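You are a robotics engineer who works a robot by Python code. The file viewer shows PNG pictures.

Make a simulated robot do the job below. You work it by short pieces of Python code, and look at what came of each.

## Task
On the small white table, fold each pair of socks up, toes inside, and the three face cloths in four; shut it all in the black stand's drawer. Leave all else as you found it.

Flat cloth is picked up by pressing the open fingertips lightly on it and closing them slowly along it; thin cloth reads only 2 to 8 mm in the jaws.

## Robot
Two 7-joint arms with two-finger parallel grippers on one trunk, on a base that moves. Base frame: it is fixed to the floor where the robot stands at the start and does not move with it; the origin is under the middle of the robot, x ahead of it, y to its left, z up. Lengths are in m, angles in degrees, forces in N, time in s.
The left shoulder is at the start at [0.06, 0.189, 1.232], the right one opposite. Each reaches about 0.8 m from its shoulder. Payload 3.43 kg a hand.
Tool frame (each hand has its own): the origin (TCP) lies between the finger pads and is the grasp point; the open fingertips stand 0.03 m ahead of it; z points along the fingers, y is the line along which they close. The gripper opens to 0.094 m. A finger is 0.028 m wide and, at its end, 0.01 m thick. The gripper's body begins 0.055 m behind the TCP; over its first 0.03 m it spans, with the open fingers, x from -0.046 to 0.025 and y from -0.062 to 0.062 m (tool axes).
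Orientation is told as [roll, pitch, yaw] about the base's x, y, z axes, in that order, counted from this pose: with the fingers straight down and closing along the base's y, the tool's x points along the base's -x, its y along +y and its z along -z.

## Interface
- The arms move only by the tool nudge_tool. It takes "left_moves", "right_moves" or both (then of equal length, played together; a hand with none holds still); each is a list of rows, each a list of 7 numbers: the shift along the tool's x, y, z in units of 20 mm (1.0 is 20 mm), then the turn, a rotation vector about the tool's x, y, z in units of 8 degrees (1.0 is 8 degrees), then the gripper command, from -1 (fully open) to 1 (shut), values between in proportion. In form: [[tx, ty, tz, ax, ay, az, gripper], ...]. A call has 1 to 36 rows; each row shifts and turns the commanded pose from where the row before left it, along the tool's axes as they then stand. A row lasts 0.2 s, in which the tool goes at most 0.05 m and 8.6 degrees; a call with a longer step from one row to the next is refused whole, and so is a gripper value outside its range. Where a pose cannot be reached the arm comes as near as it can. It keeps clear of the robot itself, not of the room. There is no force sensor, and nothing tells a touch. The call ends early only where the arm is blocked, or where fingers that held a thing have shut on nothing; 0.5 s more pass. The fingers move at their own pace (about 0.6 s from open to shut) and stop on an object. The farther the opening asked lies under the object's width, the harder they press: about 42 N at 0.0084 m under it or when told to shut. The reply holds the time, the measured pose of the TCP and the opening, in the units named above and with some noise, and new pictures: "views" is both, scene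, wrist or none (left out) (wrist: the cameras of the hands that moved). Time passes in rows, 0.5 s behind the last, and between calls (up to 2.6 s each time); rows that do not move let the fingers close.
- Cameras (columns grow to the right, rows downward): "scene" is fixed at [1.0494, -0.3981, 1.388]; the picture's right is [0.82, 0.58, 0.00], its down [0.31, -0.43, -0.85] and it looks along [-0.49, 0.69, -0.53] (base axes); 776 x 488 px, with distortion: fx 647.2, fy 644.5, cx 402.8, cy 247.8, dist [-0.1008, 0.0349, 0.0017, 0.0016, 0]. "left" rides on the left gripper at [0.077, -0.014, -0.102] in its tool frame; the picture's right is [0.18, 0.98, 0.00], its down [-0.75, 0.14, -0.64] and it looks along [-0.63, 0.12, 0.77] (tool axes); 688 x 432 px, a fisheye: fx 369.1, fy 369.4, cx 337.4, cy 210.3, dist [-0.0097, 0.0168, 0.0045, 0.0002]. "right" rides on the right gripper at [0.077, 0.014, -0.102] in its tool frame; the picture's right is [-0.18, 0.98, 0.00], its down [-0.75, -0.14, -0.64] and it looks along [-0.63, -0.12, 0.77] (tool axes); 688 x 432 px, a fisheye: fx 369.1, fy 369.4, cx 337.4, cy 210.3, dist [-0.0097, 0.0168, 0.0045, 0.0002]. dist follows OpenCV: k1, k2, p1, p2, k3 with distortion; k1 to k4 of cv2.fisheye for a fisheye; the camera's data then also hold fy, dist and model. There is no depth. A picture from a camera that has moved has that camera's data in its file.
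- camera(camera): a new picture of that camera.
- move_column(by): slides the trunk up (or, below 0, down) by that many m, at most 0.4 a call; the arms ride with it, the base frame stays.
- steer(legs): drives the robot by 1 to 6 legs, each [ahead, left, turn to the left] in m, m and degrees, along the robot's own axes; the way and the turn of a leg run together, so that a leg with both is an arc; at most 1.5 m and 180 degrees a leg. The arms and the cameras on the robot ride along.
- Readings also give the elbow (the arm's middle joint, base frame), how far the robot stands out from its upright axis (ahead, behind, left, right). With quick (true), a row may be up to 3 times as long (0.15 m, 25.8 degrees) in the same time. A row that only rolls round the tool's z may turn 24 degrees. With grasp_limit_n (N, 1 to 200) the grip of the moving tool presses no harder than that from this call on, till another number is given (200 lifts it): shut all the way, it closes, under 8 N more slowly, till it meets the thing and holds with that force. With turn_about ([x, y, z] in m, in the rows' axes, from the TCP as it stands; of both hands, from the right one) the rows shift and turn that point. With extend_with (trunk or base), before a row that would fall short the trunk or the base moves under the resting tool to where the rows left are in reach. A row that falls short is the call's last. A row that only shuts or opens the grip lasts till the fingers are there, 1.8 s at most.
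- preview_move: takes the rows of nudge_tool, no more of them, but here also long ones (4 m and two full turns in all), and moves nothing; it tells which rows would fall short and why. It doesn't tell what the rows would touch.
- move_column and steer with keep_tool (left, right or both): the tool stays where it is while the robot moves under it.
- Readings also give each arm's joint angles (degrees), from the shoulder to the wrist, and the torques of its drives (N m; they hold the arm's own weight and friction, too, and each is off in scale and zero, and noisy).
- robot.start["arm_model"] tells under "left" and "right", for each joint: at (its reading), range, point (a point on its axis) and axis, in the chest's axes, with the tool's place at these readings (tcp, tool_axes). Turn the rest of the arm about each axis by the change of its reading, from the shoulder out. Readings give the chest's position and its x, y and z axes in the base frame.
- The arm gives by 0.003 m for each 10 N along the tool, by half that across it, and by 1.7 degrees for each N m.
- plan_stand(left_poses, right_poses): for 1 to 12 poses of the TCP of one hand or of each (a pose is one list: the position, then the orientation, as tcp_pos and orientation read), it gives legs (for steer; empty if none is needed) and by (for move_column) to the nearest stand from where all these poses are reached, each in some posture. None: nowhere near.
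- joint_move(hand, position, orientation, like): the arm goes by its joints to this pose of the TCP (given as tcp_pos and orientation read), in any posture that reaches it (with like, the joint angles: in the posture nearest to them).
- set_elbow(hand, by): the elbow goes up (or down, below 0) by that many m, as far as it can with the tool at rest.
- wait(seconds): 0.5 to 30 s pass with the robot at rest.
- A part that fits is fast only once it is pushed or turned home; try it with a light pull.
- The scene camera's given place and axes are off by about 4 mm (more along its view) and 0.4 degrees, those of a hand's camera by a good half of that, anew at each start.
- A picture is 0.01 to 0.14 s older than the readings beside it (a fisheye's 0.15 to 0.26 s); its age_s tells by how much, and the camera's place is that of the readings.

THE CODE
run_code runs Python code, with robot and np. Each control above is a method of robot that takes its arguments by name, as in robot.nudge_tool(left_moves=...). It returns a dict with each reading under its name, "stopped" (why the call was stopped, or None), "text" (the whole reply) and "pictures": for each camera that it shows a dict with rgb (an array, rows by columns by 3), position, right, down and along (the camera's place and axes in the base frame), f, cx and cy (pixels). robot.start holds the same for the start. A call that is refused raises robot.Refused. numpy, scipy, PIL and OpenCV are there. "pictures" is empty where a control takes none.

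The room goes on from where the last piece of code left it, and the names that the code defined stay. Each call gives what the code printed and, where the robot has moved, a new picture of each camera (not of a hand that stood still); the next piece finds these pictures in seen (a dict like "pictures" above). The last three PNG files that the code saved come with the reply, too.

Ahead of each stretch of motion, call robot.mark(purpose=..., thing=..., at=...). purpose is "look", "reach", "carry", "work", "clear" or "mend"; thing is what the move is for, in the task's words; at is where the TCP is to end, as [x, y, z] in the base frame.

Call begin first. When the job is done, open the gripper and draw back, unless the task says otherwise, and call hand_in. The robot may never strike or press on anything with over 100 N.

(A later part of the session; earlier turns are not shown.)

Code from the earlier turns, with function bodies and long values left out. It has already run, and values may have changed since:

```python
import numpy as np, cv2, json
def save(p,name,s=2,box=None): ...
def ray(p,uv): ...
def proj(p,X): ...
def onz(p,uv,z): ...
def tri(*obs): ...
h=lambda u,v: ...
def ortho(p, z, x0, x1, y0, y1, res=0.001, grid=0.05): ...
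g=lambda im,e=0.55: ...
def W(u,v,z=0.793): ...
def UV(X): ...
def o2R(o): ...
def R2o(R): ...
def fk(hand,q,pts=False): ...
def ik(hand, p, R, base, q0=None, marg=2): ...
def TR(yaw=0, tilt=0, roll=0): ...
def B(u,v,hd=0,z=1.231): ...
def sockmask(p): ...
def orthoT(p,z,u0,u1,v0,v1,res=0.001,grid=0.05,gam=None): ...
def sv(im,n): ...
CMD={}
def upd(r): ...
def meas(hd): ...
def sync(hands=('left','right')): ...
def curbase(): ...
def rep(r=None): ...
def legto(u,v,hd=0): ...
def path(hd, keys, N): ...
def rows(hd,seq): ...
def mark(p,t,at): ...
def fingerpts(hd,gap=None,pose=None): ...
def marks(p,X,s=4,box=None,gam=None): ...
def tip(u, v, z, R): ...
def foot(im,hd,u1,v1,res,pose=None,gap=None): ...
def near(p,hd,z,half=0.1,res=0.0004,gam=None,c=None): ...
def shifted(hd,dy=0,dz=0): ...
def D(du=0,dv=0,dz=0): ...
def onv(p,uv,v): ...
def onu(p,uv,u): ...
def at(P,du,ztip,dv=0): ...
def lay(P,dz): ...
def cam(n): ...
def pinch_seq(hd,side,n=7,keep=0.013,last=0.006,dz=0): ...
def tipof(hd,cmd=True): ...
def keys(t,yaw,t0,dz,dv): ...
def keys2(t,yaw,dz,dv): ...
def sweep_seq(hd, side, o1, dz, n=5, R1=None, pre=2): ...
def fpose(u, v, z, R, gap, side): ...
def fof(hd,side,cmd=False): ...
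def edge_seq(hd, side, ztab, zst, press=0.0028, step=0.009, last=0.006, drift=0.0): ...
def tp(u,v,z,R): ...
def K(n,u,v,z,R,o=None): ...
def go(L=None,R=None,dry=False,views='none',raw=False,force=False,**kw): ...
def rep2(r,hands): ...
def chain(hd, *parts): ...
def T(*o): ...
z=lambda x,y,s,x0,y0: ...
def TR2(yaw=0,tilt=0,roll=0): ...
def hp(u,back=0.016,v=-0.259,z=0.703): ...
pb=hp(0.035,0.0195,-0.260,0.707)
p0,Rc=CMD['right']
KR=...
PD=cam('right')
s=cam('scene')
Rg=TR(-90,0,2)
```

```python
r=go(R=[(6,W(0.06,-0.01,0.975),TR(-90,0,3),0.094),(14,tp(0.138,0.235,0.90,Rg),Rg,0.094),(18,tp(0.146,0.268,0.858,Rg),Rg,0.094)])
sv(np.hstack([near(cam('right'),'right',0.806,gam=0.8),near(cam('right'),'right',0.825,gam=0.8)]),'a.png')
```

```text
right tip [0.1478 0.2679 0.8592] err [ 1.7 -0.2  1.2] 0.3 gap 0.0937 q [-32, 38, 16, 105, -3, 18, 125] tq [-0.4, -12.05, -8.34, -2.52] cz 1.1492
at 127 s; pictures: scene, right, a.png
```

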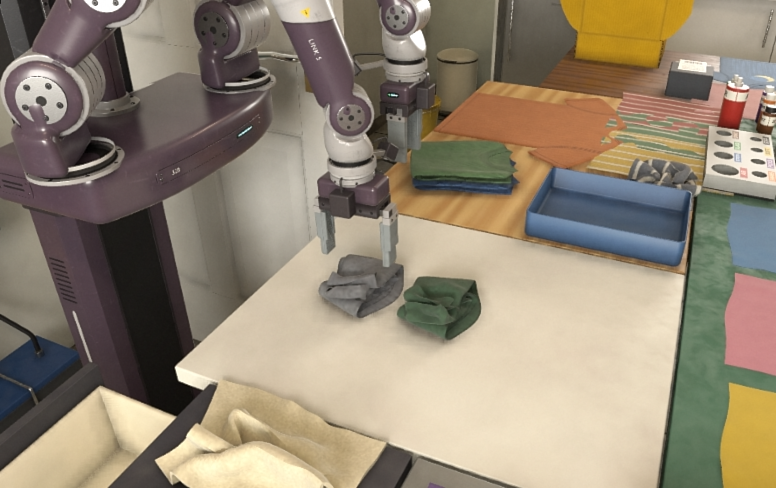

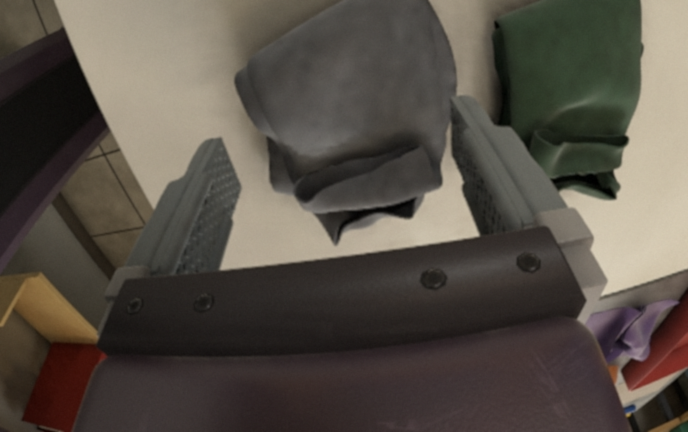

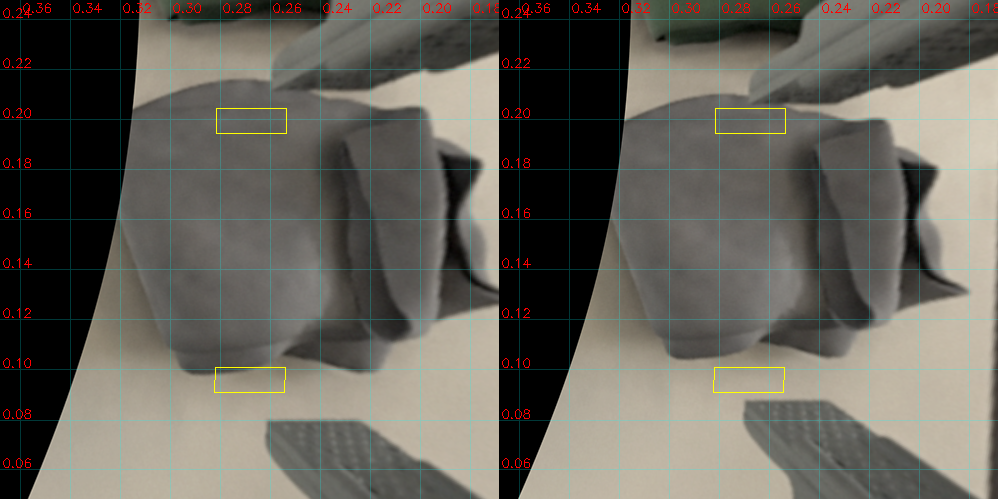

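```python
sync(['right'])
Rg=TR(-90,0,3)
r=go(R=[(3,tp(0.151,0.268,0.822,Rg),Rg,None),(6,tp(0.151,0.268,0.8035,Rg),Rg,None)])
print(fof('right',1),fof('right',-1))
```

```text
right tip [0.1505 0.2678 0.8051] err [-0.3  0.   1.7] 0.6 gap 0.0937 q [-32, 46, 19, 100, -8, 12, 130] tq [-0.94, -10.32, -7.14, -2.39] cz 1.1493
[0.1973     0.2676     0.80731622] [0.1037     0.268      0.80291622]
at 128 s; pictures: scene, right
```

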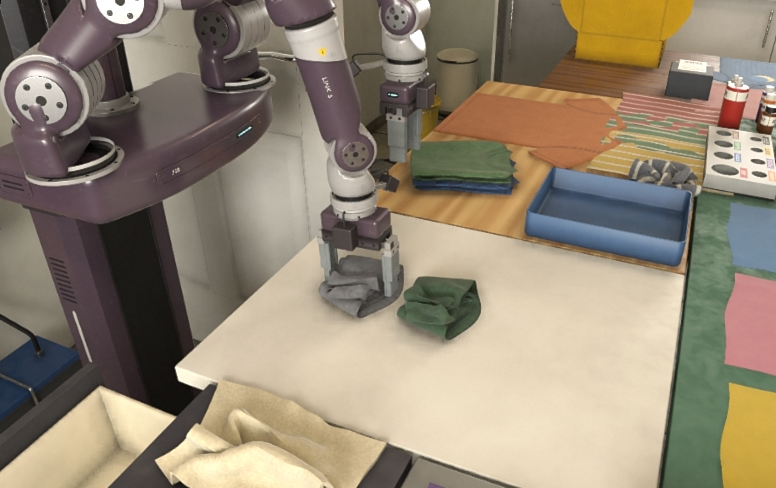

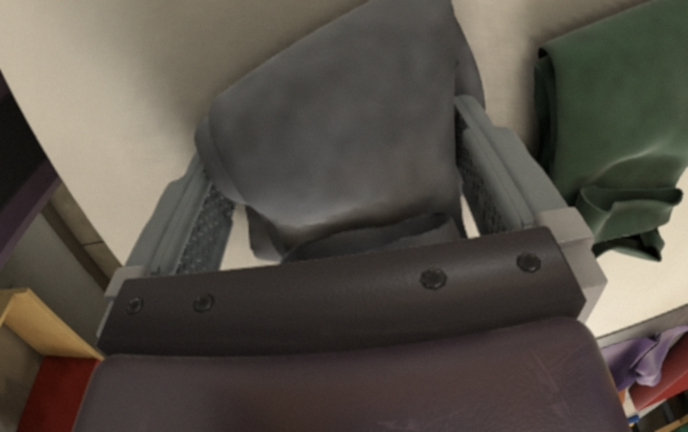

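```python
p0,Rc=CMD['right']
r=go(R=[(p0+D(0,0,-0.0005),Rc,o) for o in(0.084,0.074,0.064,0.054,0.044)],raw=True,grasp_limit_n=7)
sv(marks(cam('scene'),None,6,(300,220,440,340),0.8),'a.png')
```

```text
right tip [0.1513 0.2682 0.8049] err [0.1 0.3 1.8] 0.5 gap 0.0439 q [-32, 46, 20, 100, -10, 12, 132] tq [-1.11, -10.4, -6.28, -1.7] cz 1.1492
at 133 s; pictures: scene, right, a.png
```

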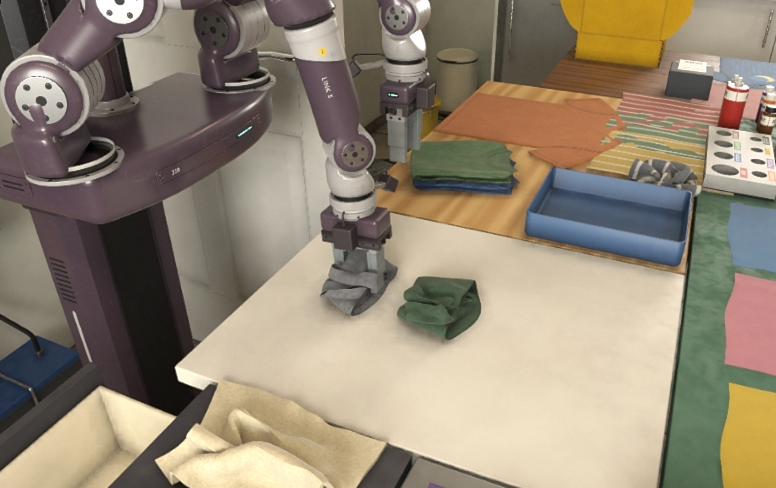

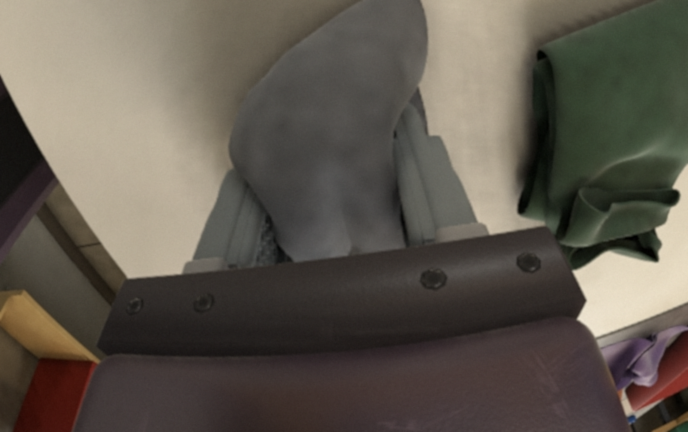

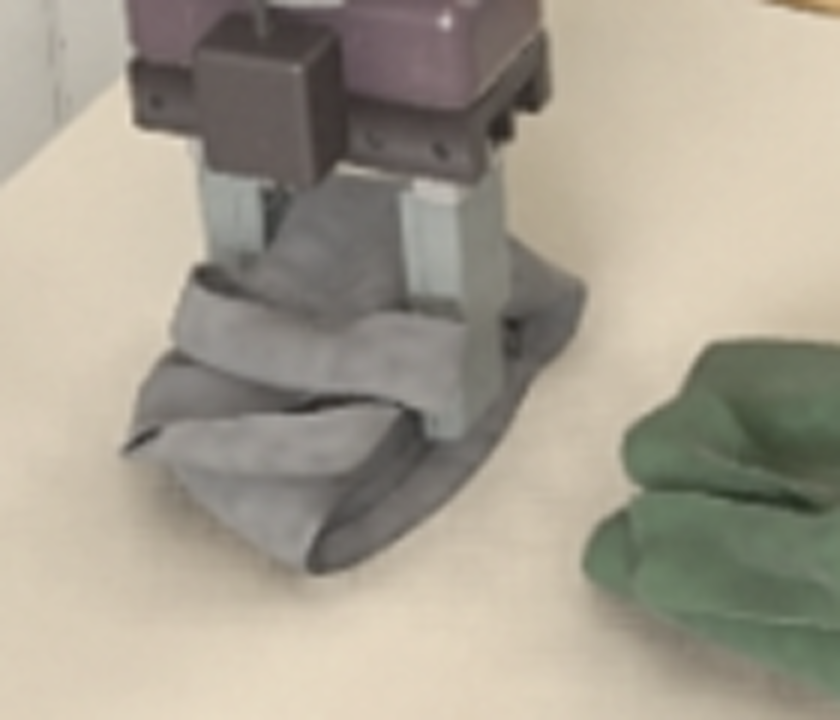

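```python
p0,Rc=CMD['right']
r=go(R=[(p0,Rc,o) for o in(0.034,0.0)],raw=True,grasp_limit_n=7)
mark('carry','folded grey socks into the drawer',W(-0.03,-0.40,0.66))
r=go(R=[(2,p0+D(0,0,0.015),Rc,0),(6,p0+D(-0.005,-0.03,0.07),TR(-90),0)]) if False else None
sv(marks(cam('scene'),None,6,(300,220,440,340),0.8),'a.png')
```

```text
STOPPED stopped in row 1 (right hand): the held thing left the tool; the commanded pose is now the measured one
right tip [0.1518 0.2685 0.8055] err [0.7 0.6 2.5] 0.5 gap 0.0334 q [-32, 46, 19, 100, -10, 12, 131] tq [-0.95, -11.27, -8.17, -2.31] cz 1.1491
time_s: 134.4
left_tcp_pos: [0.4661, 0.433, 0.9791]
left_orientation: [0.0, 0.0, 11.8]
left_finger_gap: 0.0502
left_joint angles: [2.0, 32.3, -10.3, 133.8, -0.1, 24.0, -1.9]
left_joint torques: [-0.87, -10.61, -3.51, -3.58, 0.03, -0.15, -0.16]
left_elbow: [0.326, 0.3979, 1.4179]
right_tcp_pos: [0.5151, 0.2469, 0.8355]
right_orientation: [3.3, -0.3, -78.0]
right_finger_gap: 0.0334
right_joint angles: [-31.9, 45.9, 19.4, 100.3, -9.6, 11.8, 131.1]
right_joint torques: [-0.95, -11.27, -8.17, -2.31, 
Traceback (most recent call last):
  File "code55", line 3, in <module>
    r=go(R=[(p0,Rc,o) for o in(0.034,0.0)],raw=True,grasp_limit_n=7)
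  File "code27", line 23, in go
    print(r['text'][:500]); sync(SQ.keys()); raise RuntimeError('ended short')
                                             ^^^^^^^^^^^^^^^^^^^^^^^^^^^^^^^^^
RuntimeError: ended short
at 134 s; pictures: scene, right
```

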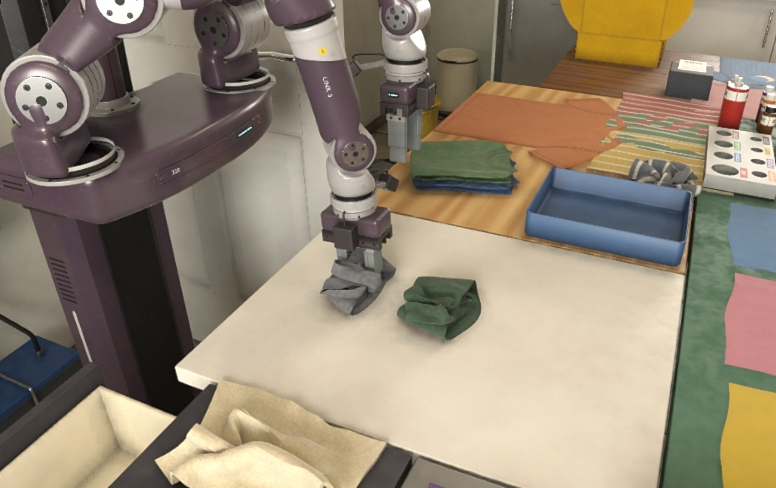

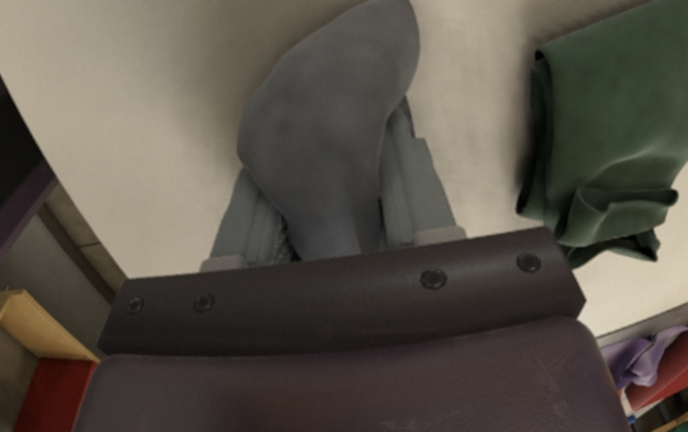

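```python
p0,Rc=CMD['right']
mark('reach','folded grey socks',p0)
r=go(R=[(p0+D(0,0,-0.001),Rc,0.0),(p0+D(0,0,-0.001),Rc,0.0)],raw=True,grasp_limit_n=7)
sv(marks(cam('scene'),None,6,(300,220,440,340),0.8),'a.png')
```

```text
right tip [0.1524 0.2685 0.805 ] err [0.5 0.  0.5] 0.1 gap 0.0294 q [-32, 46, 20, 100, -10, 12, 132] tq [-0.84, -10.42, -6.73, -1.64] cz 1.1492
at 135 s; pictures: scene, right, a.png
```

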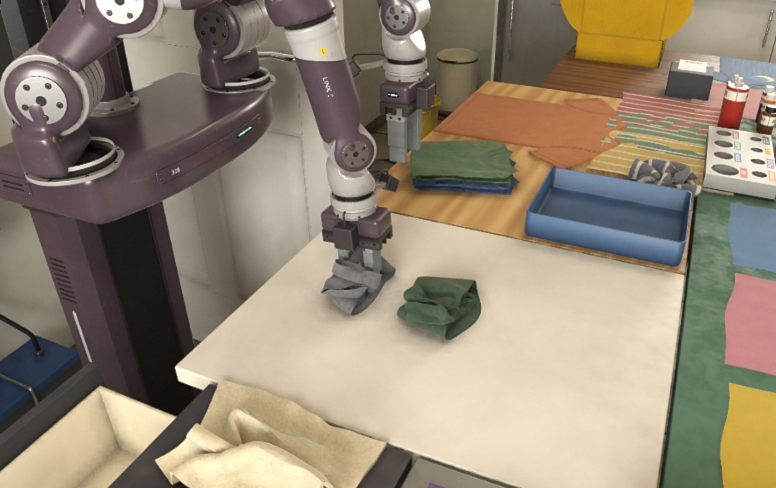

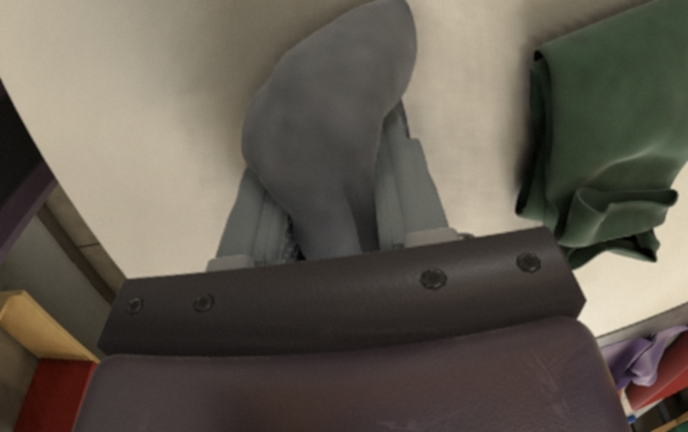

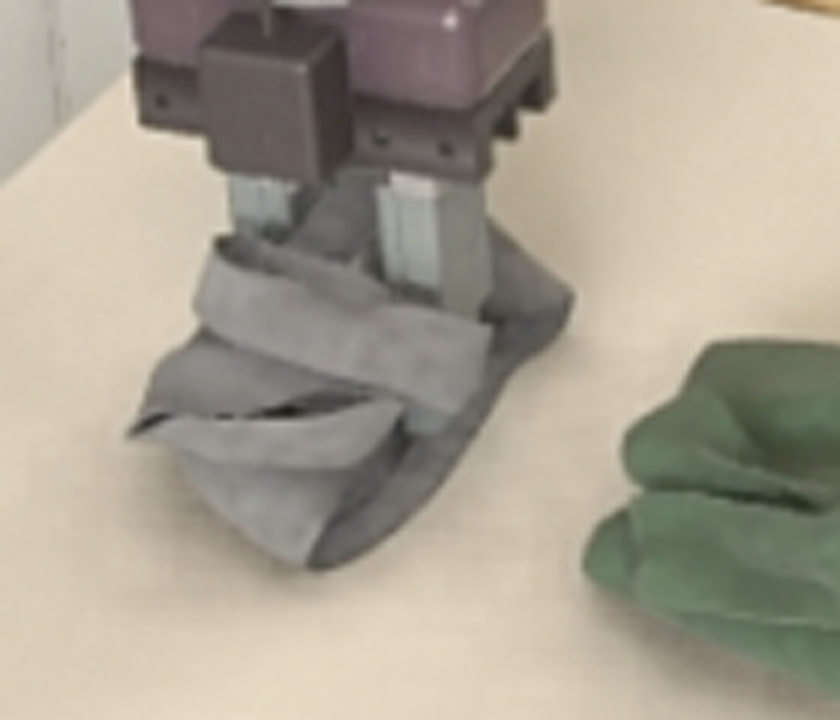

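```python
p0,Rc=CMD['right']
for cz in (1.149,1.10):
    b=list(curbase()); b[3]=cz
    print(cz,ik('right',tp(-0.01,-0.405,0.627,TR(0)),TR(0),b,[70,80,0,50,0,40,-70],0),ik('right',tp(-0.035,-0.405,0.86,TR(0)),TR(0),b,[70,80,0,50,0,40,-70],0))
mark('carry','folded grey socks into the drawer',W(-0.01,-0.405,0.66))
r=go(R=[(2,p0+D(0,0,0.014),Rc,0),(7,p0+D(-0.008,-0.05,0.085),TR(-88),0)])
sv(marks(cam('scene'),None,6,(270,190,410,330),0.8),'a.png')
```

```text
1.149 (array([ 70.3, 103.4,  -1. ,  36.8,  -0.2,  40.8, -70.2]), 0.0, 0.0) (array([ 73. ,  57.7,   5.4,  75.3,  -0.1,  41.5, -72.8]), 0.0, 0.0)
1.1 (array([ 70.3,  89.3,   4.1,  49.8,  -0.2,  36.8, -70.1]), 0.0, 0.0) (array([ 73. ,  52.6,   3.4,  77.6,  -0.1,  46.4, -72.9]), 0.0, 0.0)
right tip [0.1418 0.218  0.8887] err [-0.4 -0.8 -0.7] 0.4 gap 0.0265 q [-24, 31, 17, 111, 1, 20, 112] tq [-0.91, -10.57, -8.43, -3.59] cz 1.149
at 137 s; pictures: scene, right, a.png
```

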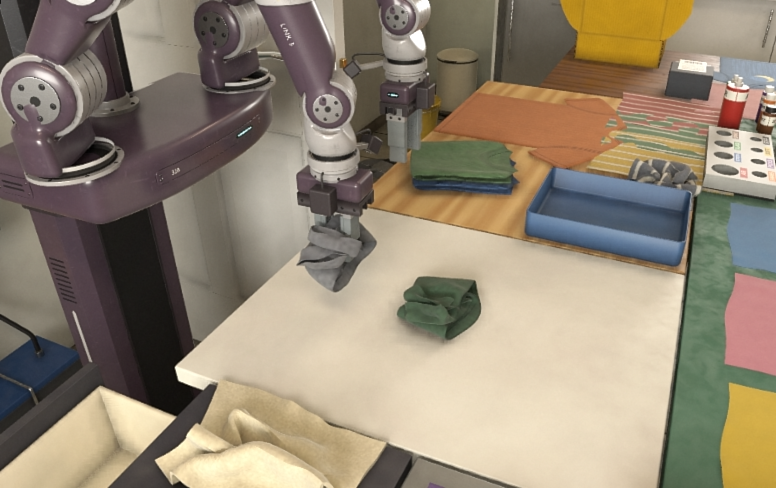

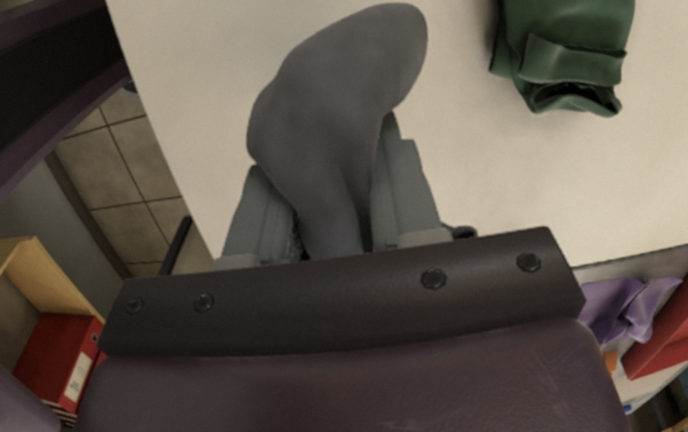

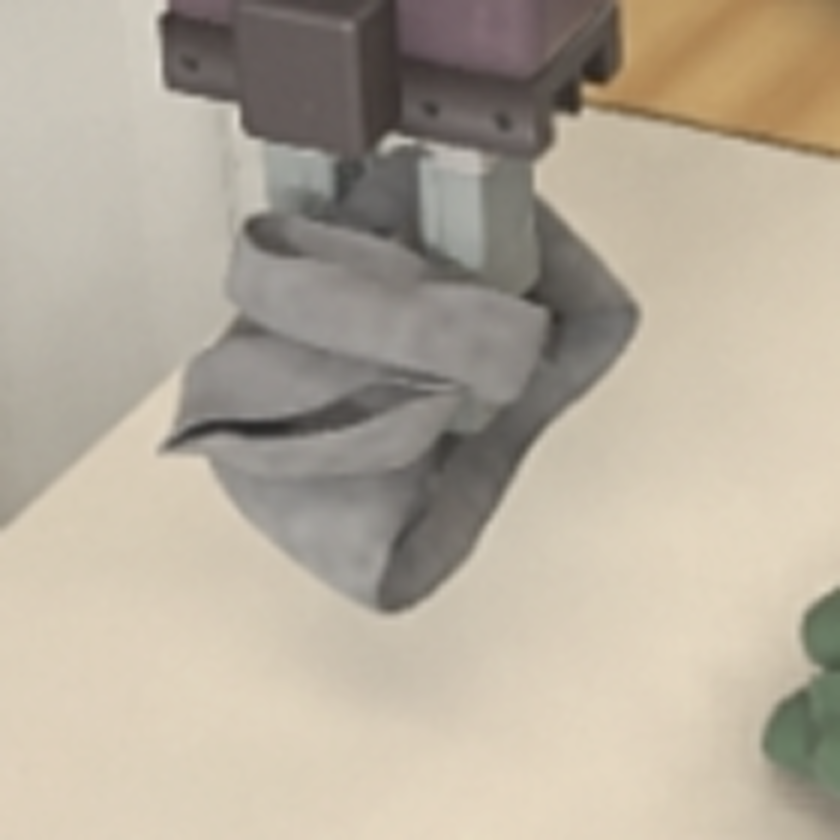

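```python
KR=[K(6,0.085,0.03,0.905,TR(-68),0),K(12,-0.015,-0.19,0.90,TR(-38),0),K(18,-0.036,-0.37,0.85,TR(-6),0),K(23,-0.036,-0.398,0.73,TR(0),0),K(27,-0.016,-0.400,0.665,TR(0),0)]
r=go(R=KR)
sv(marks(cam('right'),None,2,None,0.7),'a.png')
```

```text
right tip [-0.0165 -0.4012  0.6636] err [-0.4 -1.3 -1.4] 0.2 gap 0.0208 q [71, 90, 6, 49, 0, 36, -71] tq [-0.43, -15.99, -9.88, -3.82] cz 1.1494
at 143 s; pictures: scene, right, a.png
```

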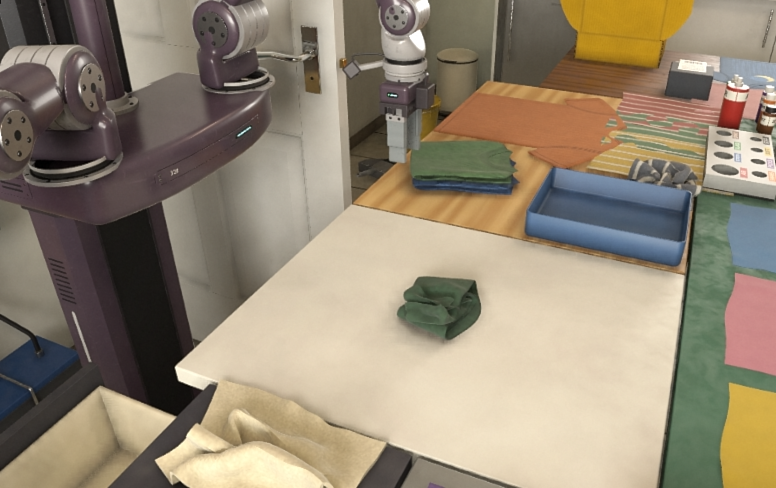

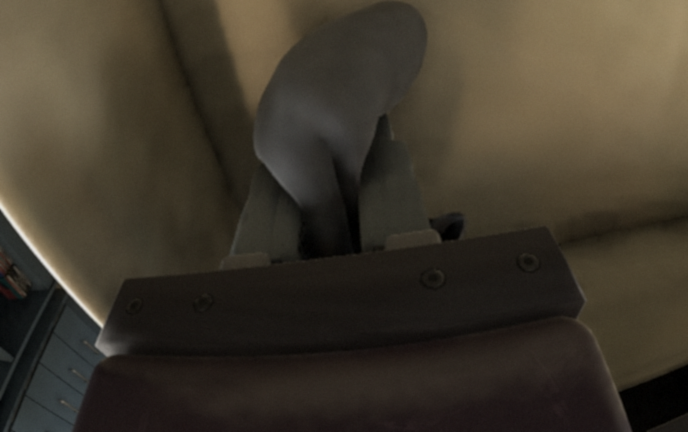

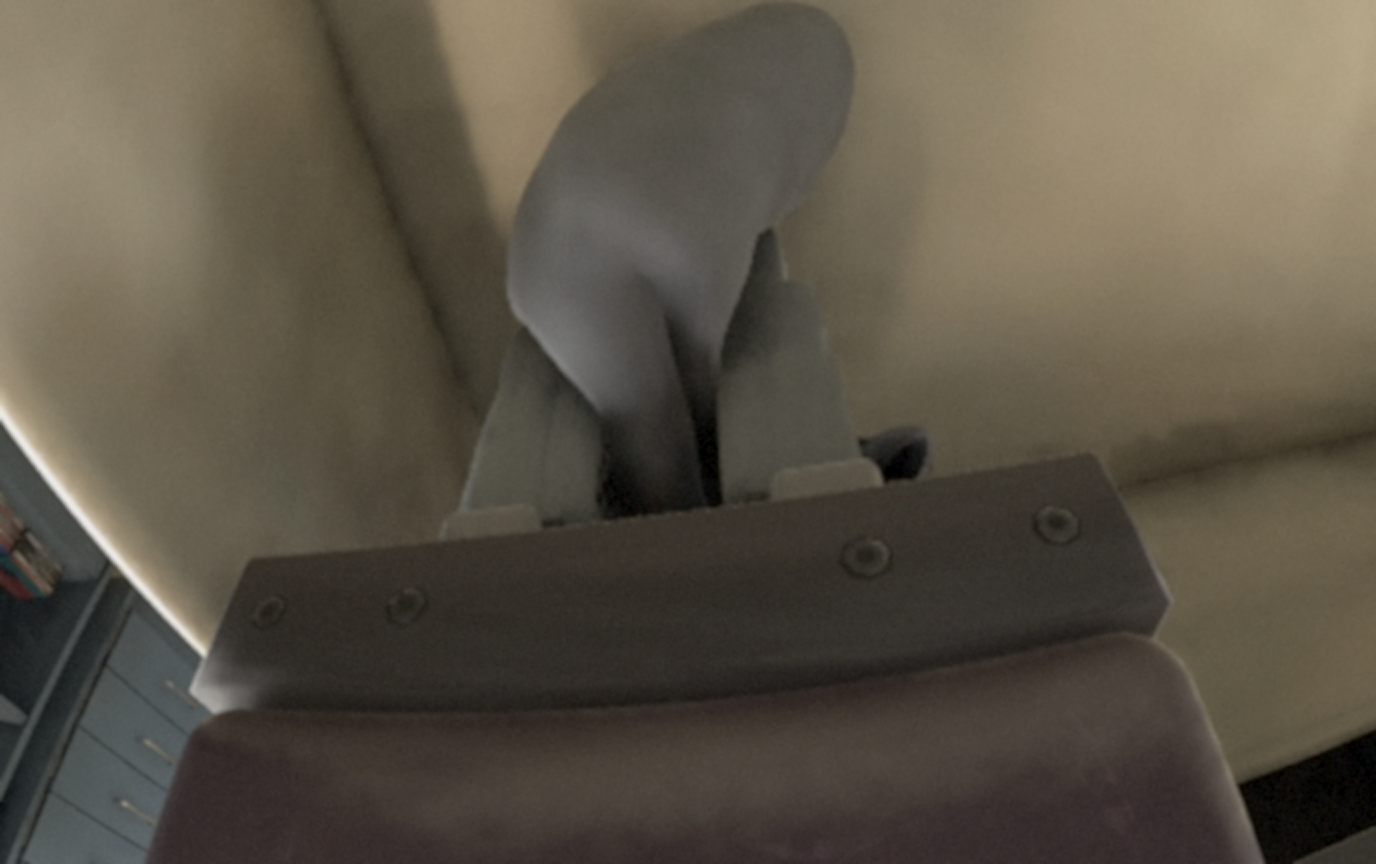

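```python
PE=cam('right')
for zz in (0.615,0.625,0.635,0.645):
    print(zz,UV(onz(PE,[h(330,40),h(400,240),h(460,380)],zz))[:,:2].tolist(),UV(onz(PD,[(320,221),(385,210),(450,199)],zz))[:,:2].tolist(),'back',UV(onz(PE,[h(1250,460)],zz))[0,:2])
for zz in (0.74,0.75,0.76): print(zz,UV(onz(PE,[h(10,422),h(190,640)],zz))[:,:2].tolist())
```

```text
0.615 [[-0.0838, -0.4768], [-0.024, -0.4781], [0.0263, -0.4778]] [[-0.1161, -0.4718], [-0.0058, -0.4762], [0.1083, -0.4812]] back [ 0.1233 -0.1767]
0.625 [[-0.0843, -0.4718], [-0.0278, -0.4731], [0.0197, -0.4727]] [[-0.1146, -0.4632], [-0.0067, -0.4675], [0.105, -0.4724]] back [ 0.1114 -0.1883]
0.635 [[-0.0847, -0.4669], [-0.0316, -0.468], [0.0131, -0.4677]] [[-0.1131, -0.4546], [-0.0076, -0.4588], [0.1017, -0.4636]] back [ 0.0994 -0.1999]
0.645 [[-0.0852, -0.4619], [-0.0354, -0.463], [0.0066, -0.4627]] [[-0.1116, -0.446], [-0.0085, -0.4501], [0.0984, -0.4548]] back [ 0.0875 -0.2116]
0.74 [[-0.0638, -0.4845], [-0.0148, -0.486]]
0.75 [[-0.069, -0.467], [-0.0287, -0.4683]]
0.76 [[-0.0742, -0.4495], [-0.0427, -0.4505]]
at 143 s; pictures: none, as the robot has not moved
```

```python
sync(['right'])
r=go(R=[K(3,-0.008,-0.402,0.641,TR(0),0),K(6,-0.008,-0.402,0.630,TR(0),0)])
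```

```text
right tip [-0.0077 -0.402   0.6308] err [0.3 0.  0.8] 0.2 gap 0.0208 q [70, 100, 2, 39, 0, 39, -70] tq [-1.0, -13.77, -9.06, -3.84] cz 1.1494
at 145 s; pictures: scene, right
```

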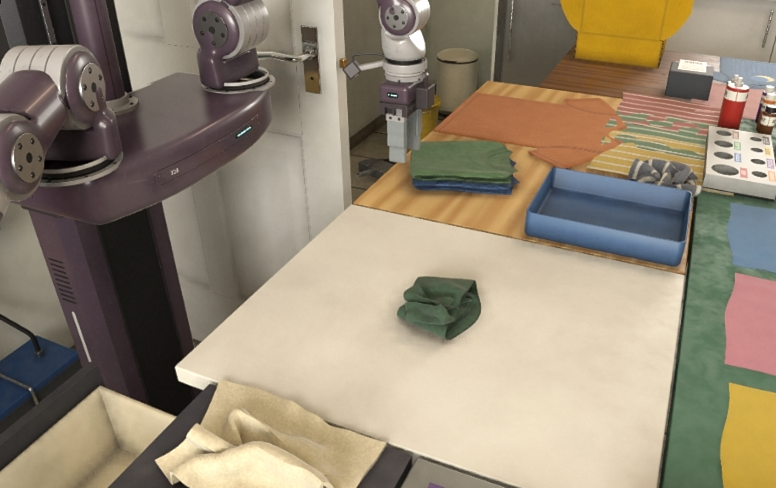

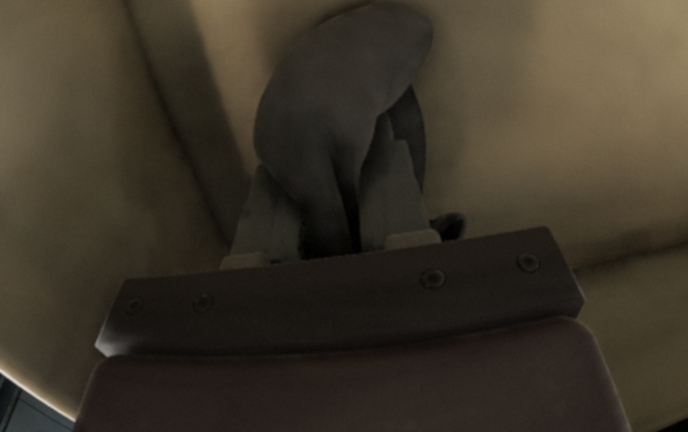

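```python
p0,Rc=CMD['right']
mark('clear','folded grey socks',W(-0.03,-0.38,0.82))
p1=p0+D(0,0,-0.001)
r=go(R=[(p1+D(0,0.0012*i,0),Rc,o) for i,o in enumerate((0.03,0.042,0.054,0.066,0.078,0.09,0.09))],raw=True,grasp_limit_n=200)
r=go(R=[K(3,-0.012,-0.394,0.67,TR(0),0.094),K(8,-0.04,-0.37,0.79,TR(-3),0.094)])
sv(marks(cam('right'),None,3,(150,0,550,260),0.55),'a.png')
```

```text
right tip [-0.008  -0.3938  0.6293] err [0.1 1.  0.3] 0.2 gap 0.0897 q [70, 97, 4, 42, 0, 36, -70] tq [-0.54, -15.1, -9.34, -3.89] cz 1.1494
right tip [-0.0396 -0.369   0.7889] err [ 0.5  1.2 -1.1] 0.5 gap 0.0926 q [72, 58, 16, 77, 0, 29, -69] tq [-0.75, -14.81, -9.56, -3.68] cz 1.1494
at 150 s; pictures: scene, right, a.png
```

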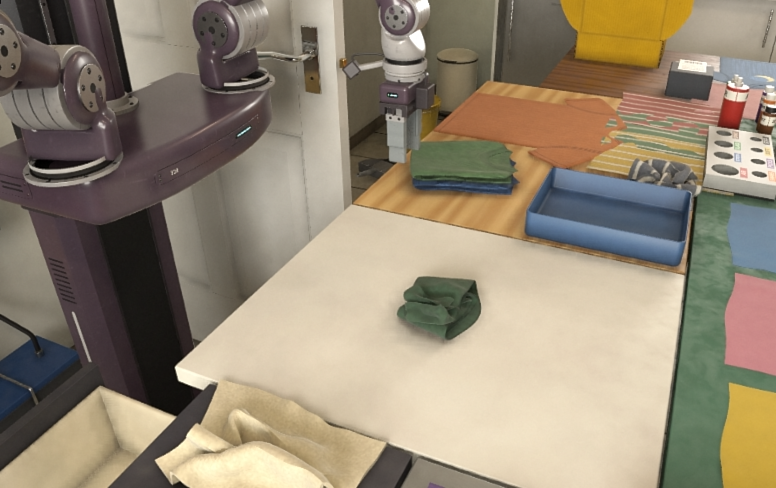

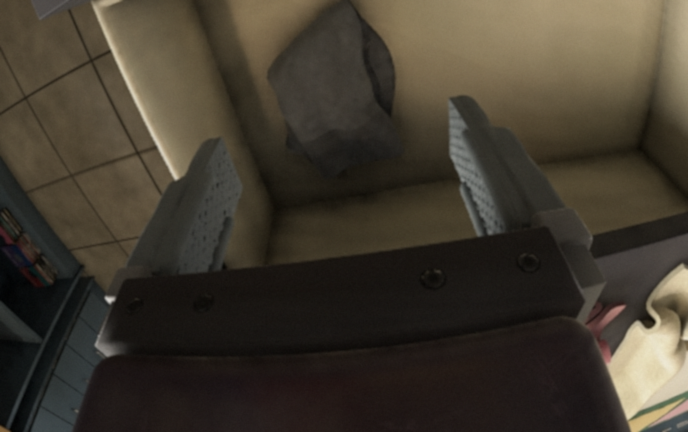

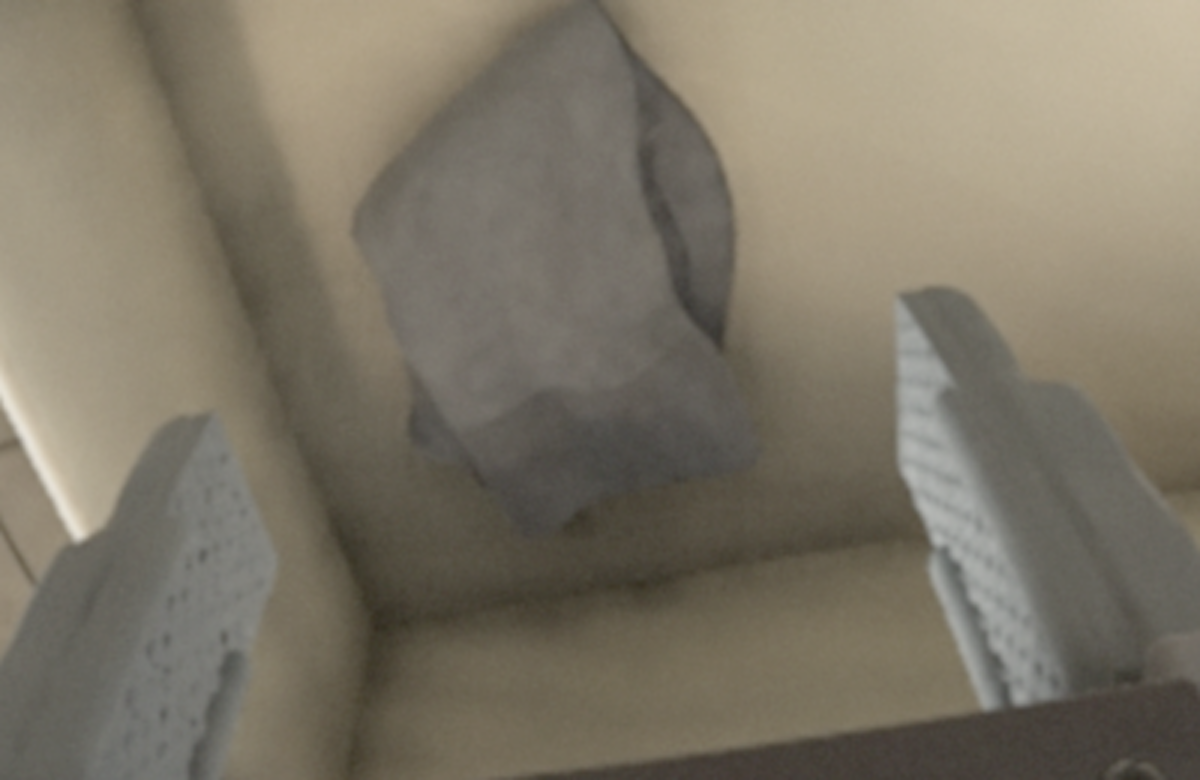

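```python
sync(['right'])
Rg=TR(-90,0,3)
mark('reach','folded green socks',tp(0.279,0.268,0.803,Rg))
KR=[K(4,-0.035,-0.31,0.885,TR(-14),0.094),K(10,0.04,-0.11,0.925,TR(-45),0.094),K(19,0.245,0.215,0.90,TR(-85,0,2),0.094),K(23,0.277,0.268,0.86,Rg,0.094)]
r=go(R=KR)
sv(np.hstack([near(cam('right'),'right',0.806,gam=0.7),near(cam('right'),'right',0.825,gam=0.7)]),'a.png')
```

```text
right tip [0.28   0.268  0.8653] err [ 3.  -0.1  5.3] 0.4 gap 0.0926 q [-24, 54, 8, 77, -2, 38, 116] tq [-0.72, -15.05, -10.18, -4.84] cz 1.1492
at 155 s; pictures: scene, right, a.png
```

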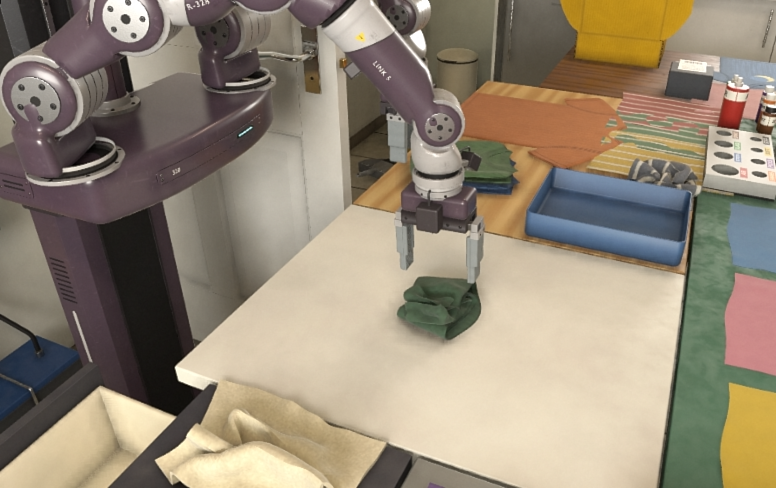

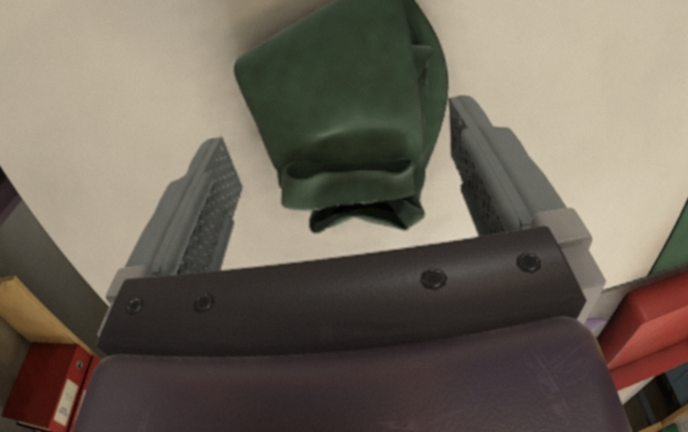

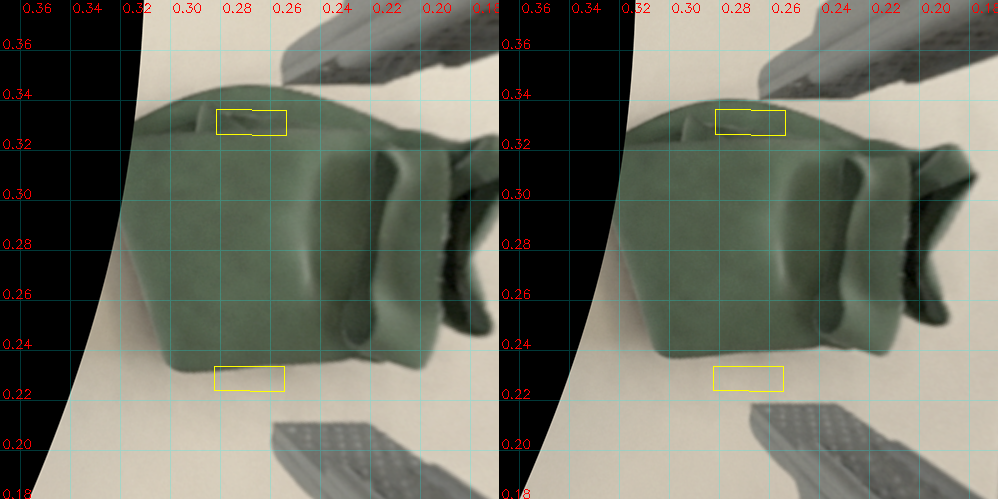

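```python
def syncp(hands):
    for hd in hands: CMD[hd]=(meas(hd)[0],CMD[hd][1])
syncp(['right'])
r=go(R=[(3,tp(0.283,0.268,0.823,Rg),Rg,None),(6,tp(0.283,0.268,0.8035,Rg),Rg,None)])
print(fof('right',1),fof('right',-1))
```

```text
right tip [0.2833 0.2677 0.8051] err [ 0.3 -0.4  1.6] 0.3 gap 0.0926 q [-23, 62, 10, 72, -2, 33, 115] tq [-0.29, -12.74, -8.81, -3.61] cz 1.1495
[0.3296     0.2676     0.80755811] [0.2371     0.2679     0.80265811]
at 157 s; pictures: scene, right
```

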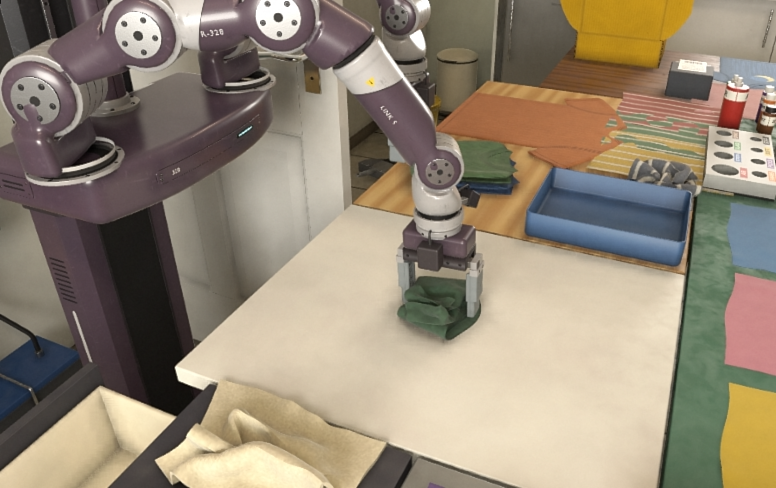

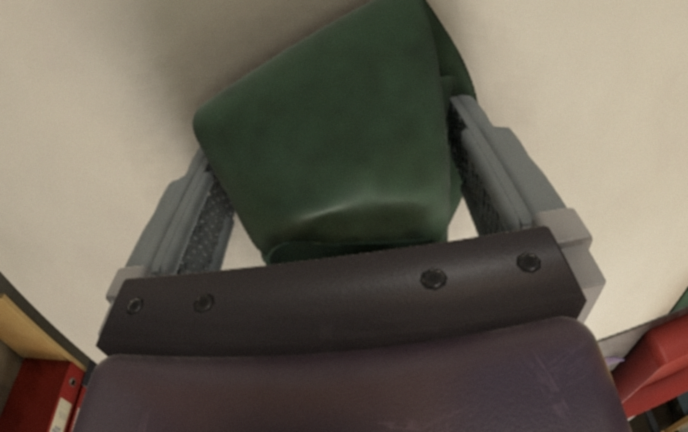

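```python
p0,Rc=CMD['right']; p1=p0+D(0,0,-0.0005)
r=go(R=[(p1,Rc,o) for o in(0.084,0.072,0.060,0.0,0.0,0.0,0.0)],raw=True,grasp_limit_n=7)
sv(marks(cam('scene'),None,6,(370,240,510,360),0.8),'a.png')
```

```text
right tip [0.2844 0.2686 0.8056] err [1.  0.5 2.5] 0.8 gap 0.034 q [-24, 62, 10, 72, -2, 32, 116] tq [-1.07, -11.7, -7.41, -2.51] cz 1.1494
at 162 s; pictures: scene, right, a.png
```

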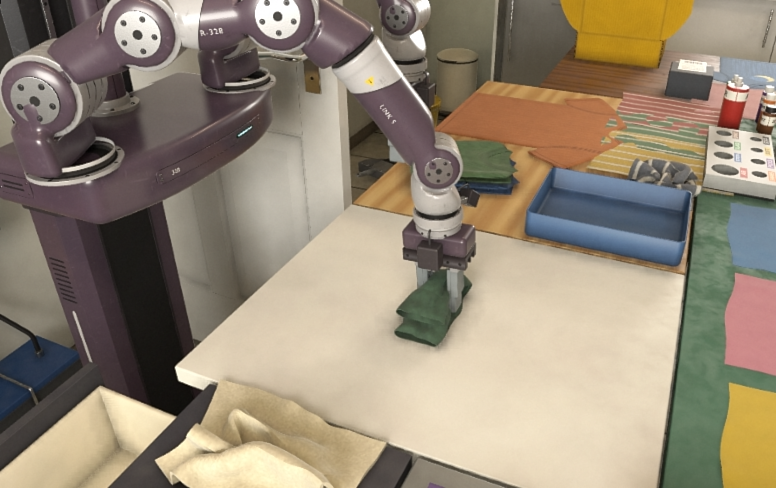

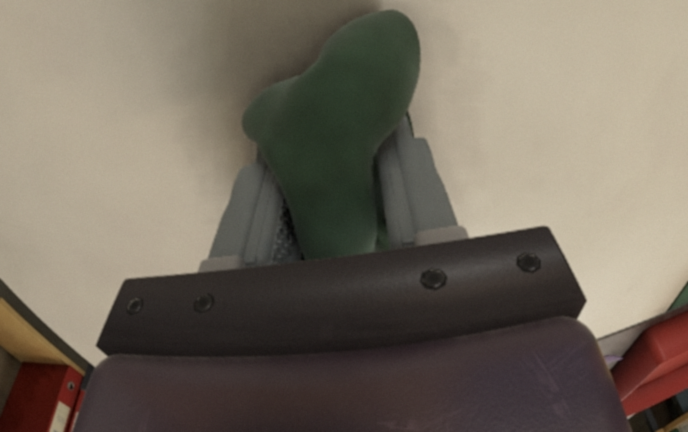

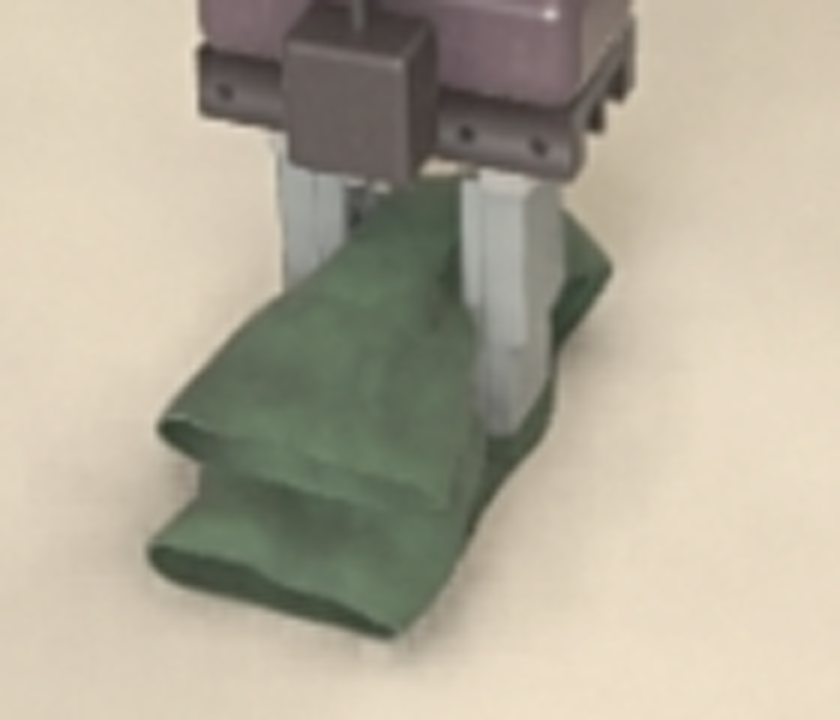

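```python
p0,Rc=CMD['right']
mark('carry','folded green socks into the drawer',W(-0.012,-0.29,0.66))
KR=[(2,p0+D(0,0,0.012),Rc,0),K(7,0.265,0.215,0.89,TR(-86),0)]
r=go(R=KR)
sv(marks(cam('scene'),None,6,(350,210,490,350),0.8),'a.png')
```

```text
right tip [0.264  0.2129 0.8892] err [-1.1 -2.3 -0.7] 0.5 gap 0.029 q [-18, 46, 11, 84, 1, 38, 103] tq [-0.44, -14.16, -9.87, -4.46] cz 1.1493
at 165 s; pictures: scene, right, a.png
```

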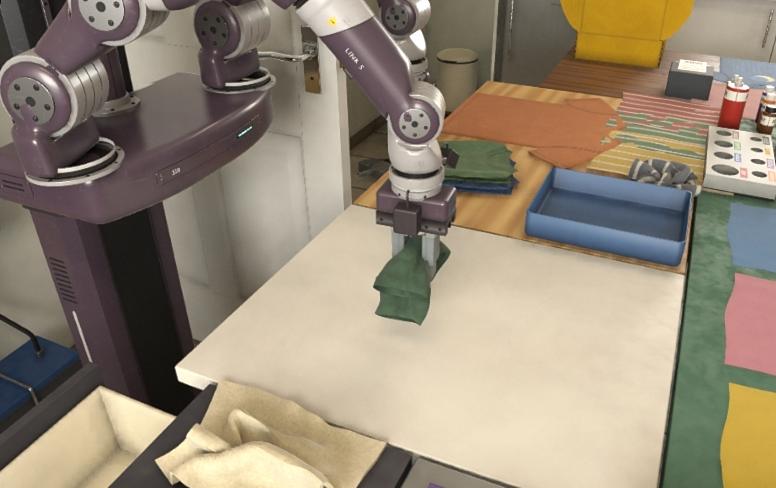

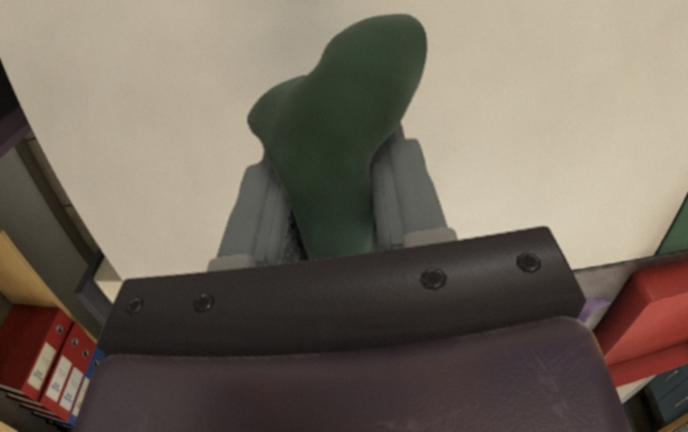

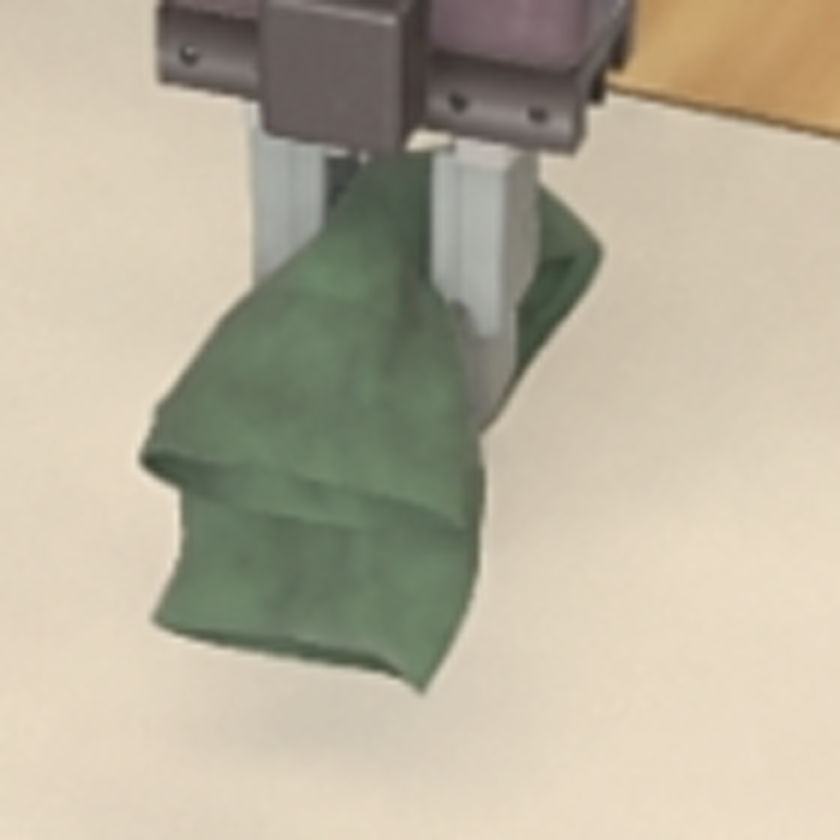

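```python
KR=[K(7,0.13,0.03,0.915,TR(-66),0),K(13,0.0,-0.16,0.91,TR(-36),0),K(18,-0.046,-0.275,0.86,TR(-8),0),K(24,-0.046,-0.287,0.73,TR(0),0),K(28,-0.018,-0.287,0.667,TR(0),0)]
r=go(R=KR)
PE=cam('right')
sv(orthoT(PE,0.635,-0.13,0.13,-0.5,-0.15,res=0.0005,gam=0.55),'a.png')
```

```text
right tip [-0.0202 -0.2863  0.6632] err [-2.3  0.5 -3.8] 0.6 gap 0.0231 q [66, 71, 21, 77, 2, 11, -68] tq [-0.75, -13.36, -7.91, -2.09] cz 1.1491
at 172 s; pictures: scene, right, a.png
```

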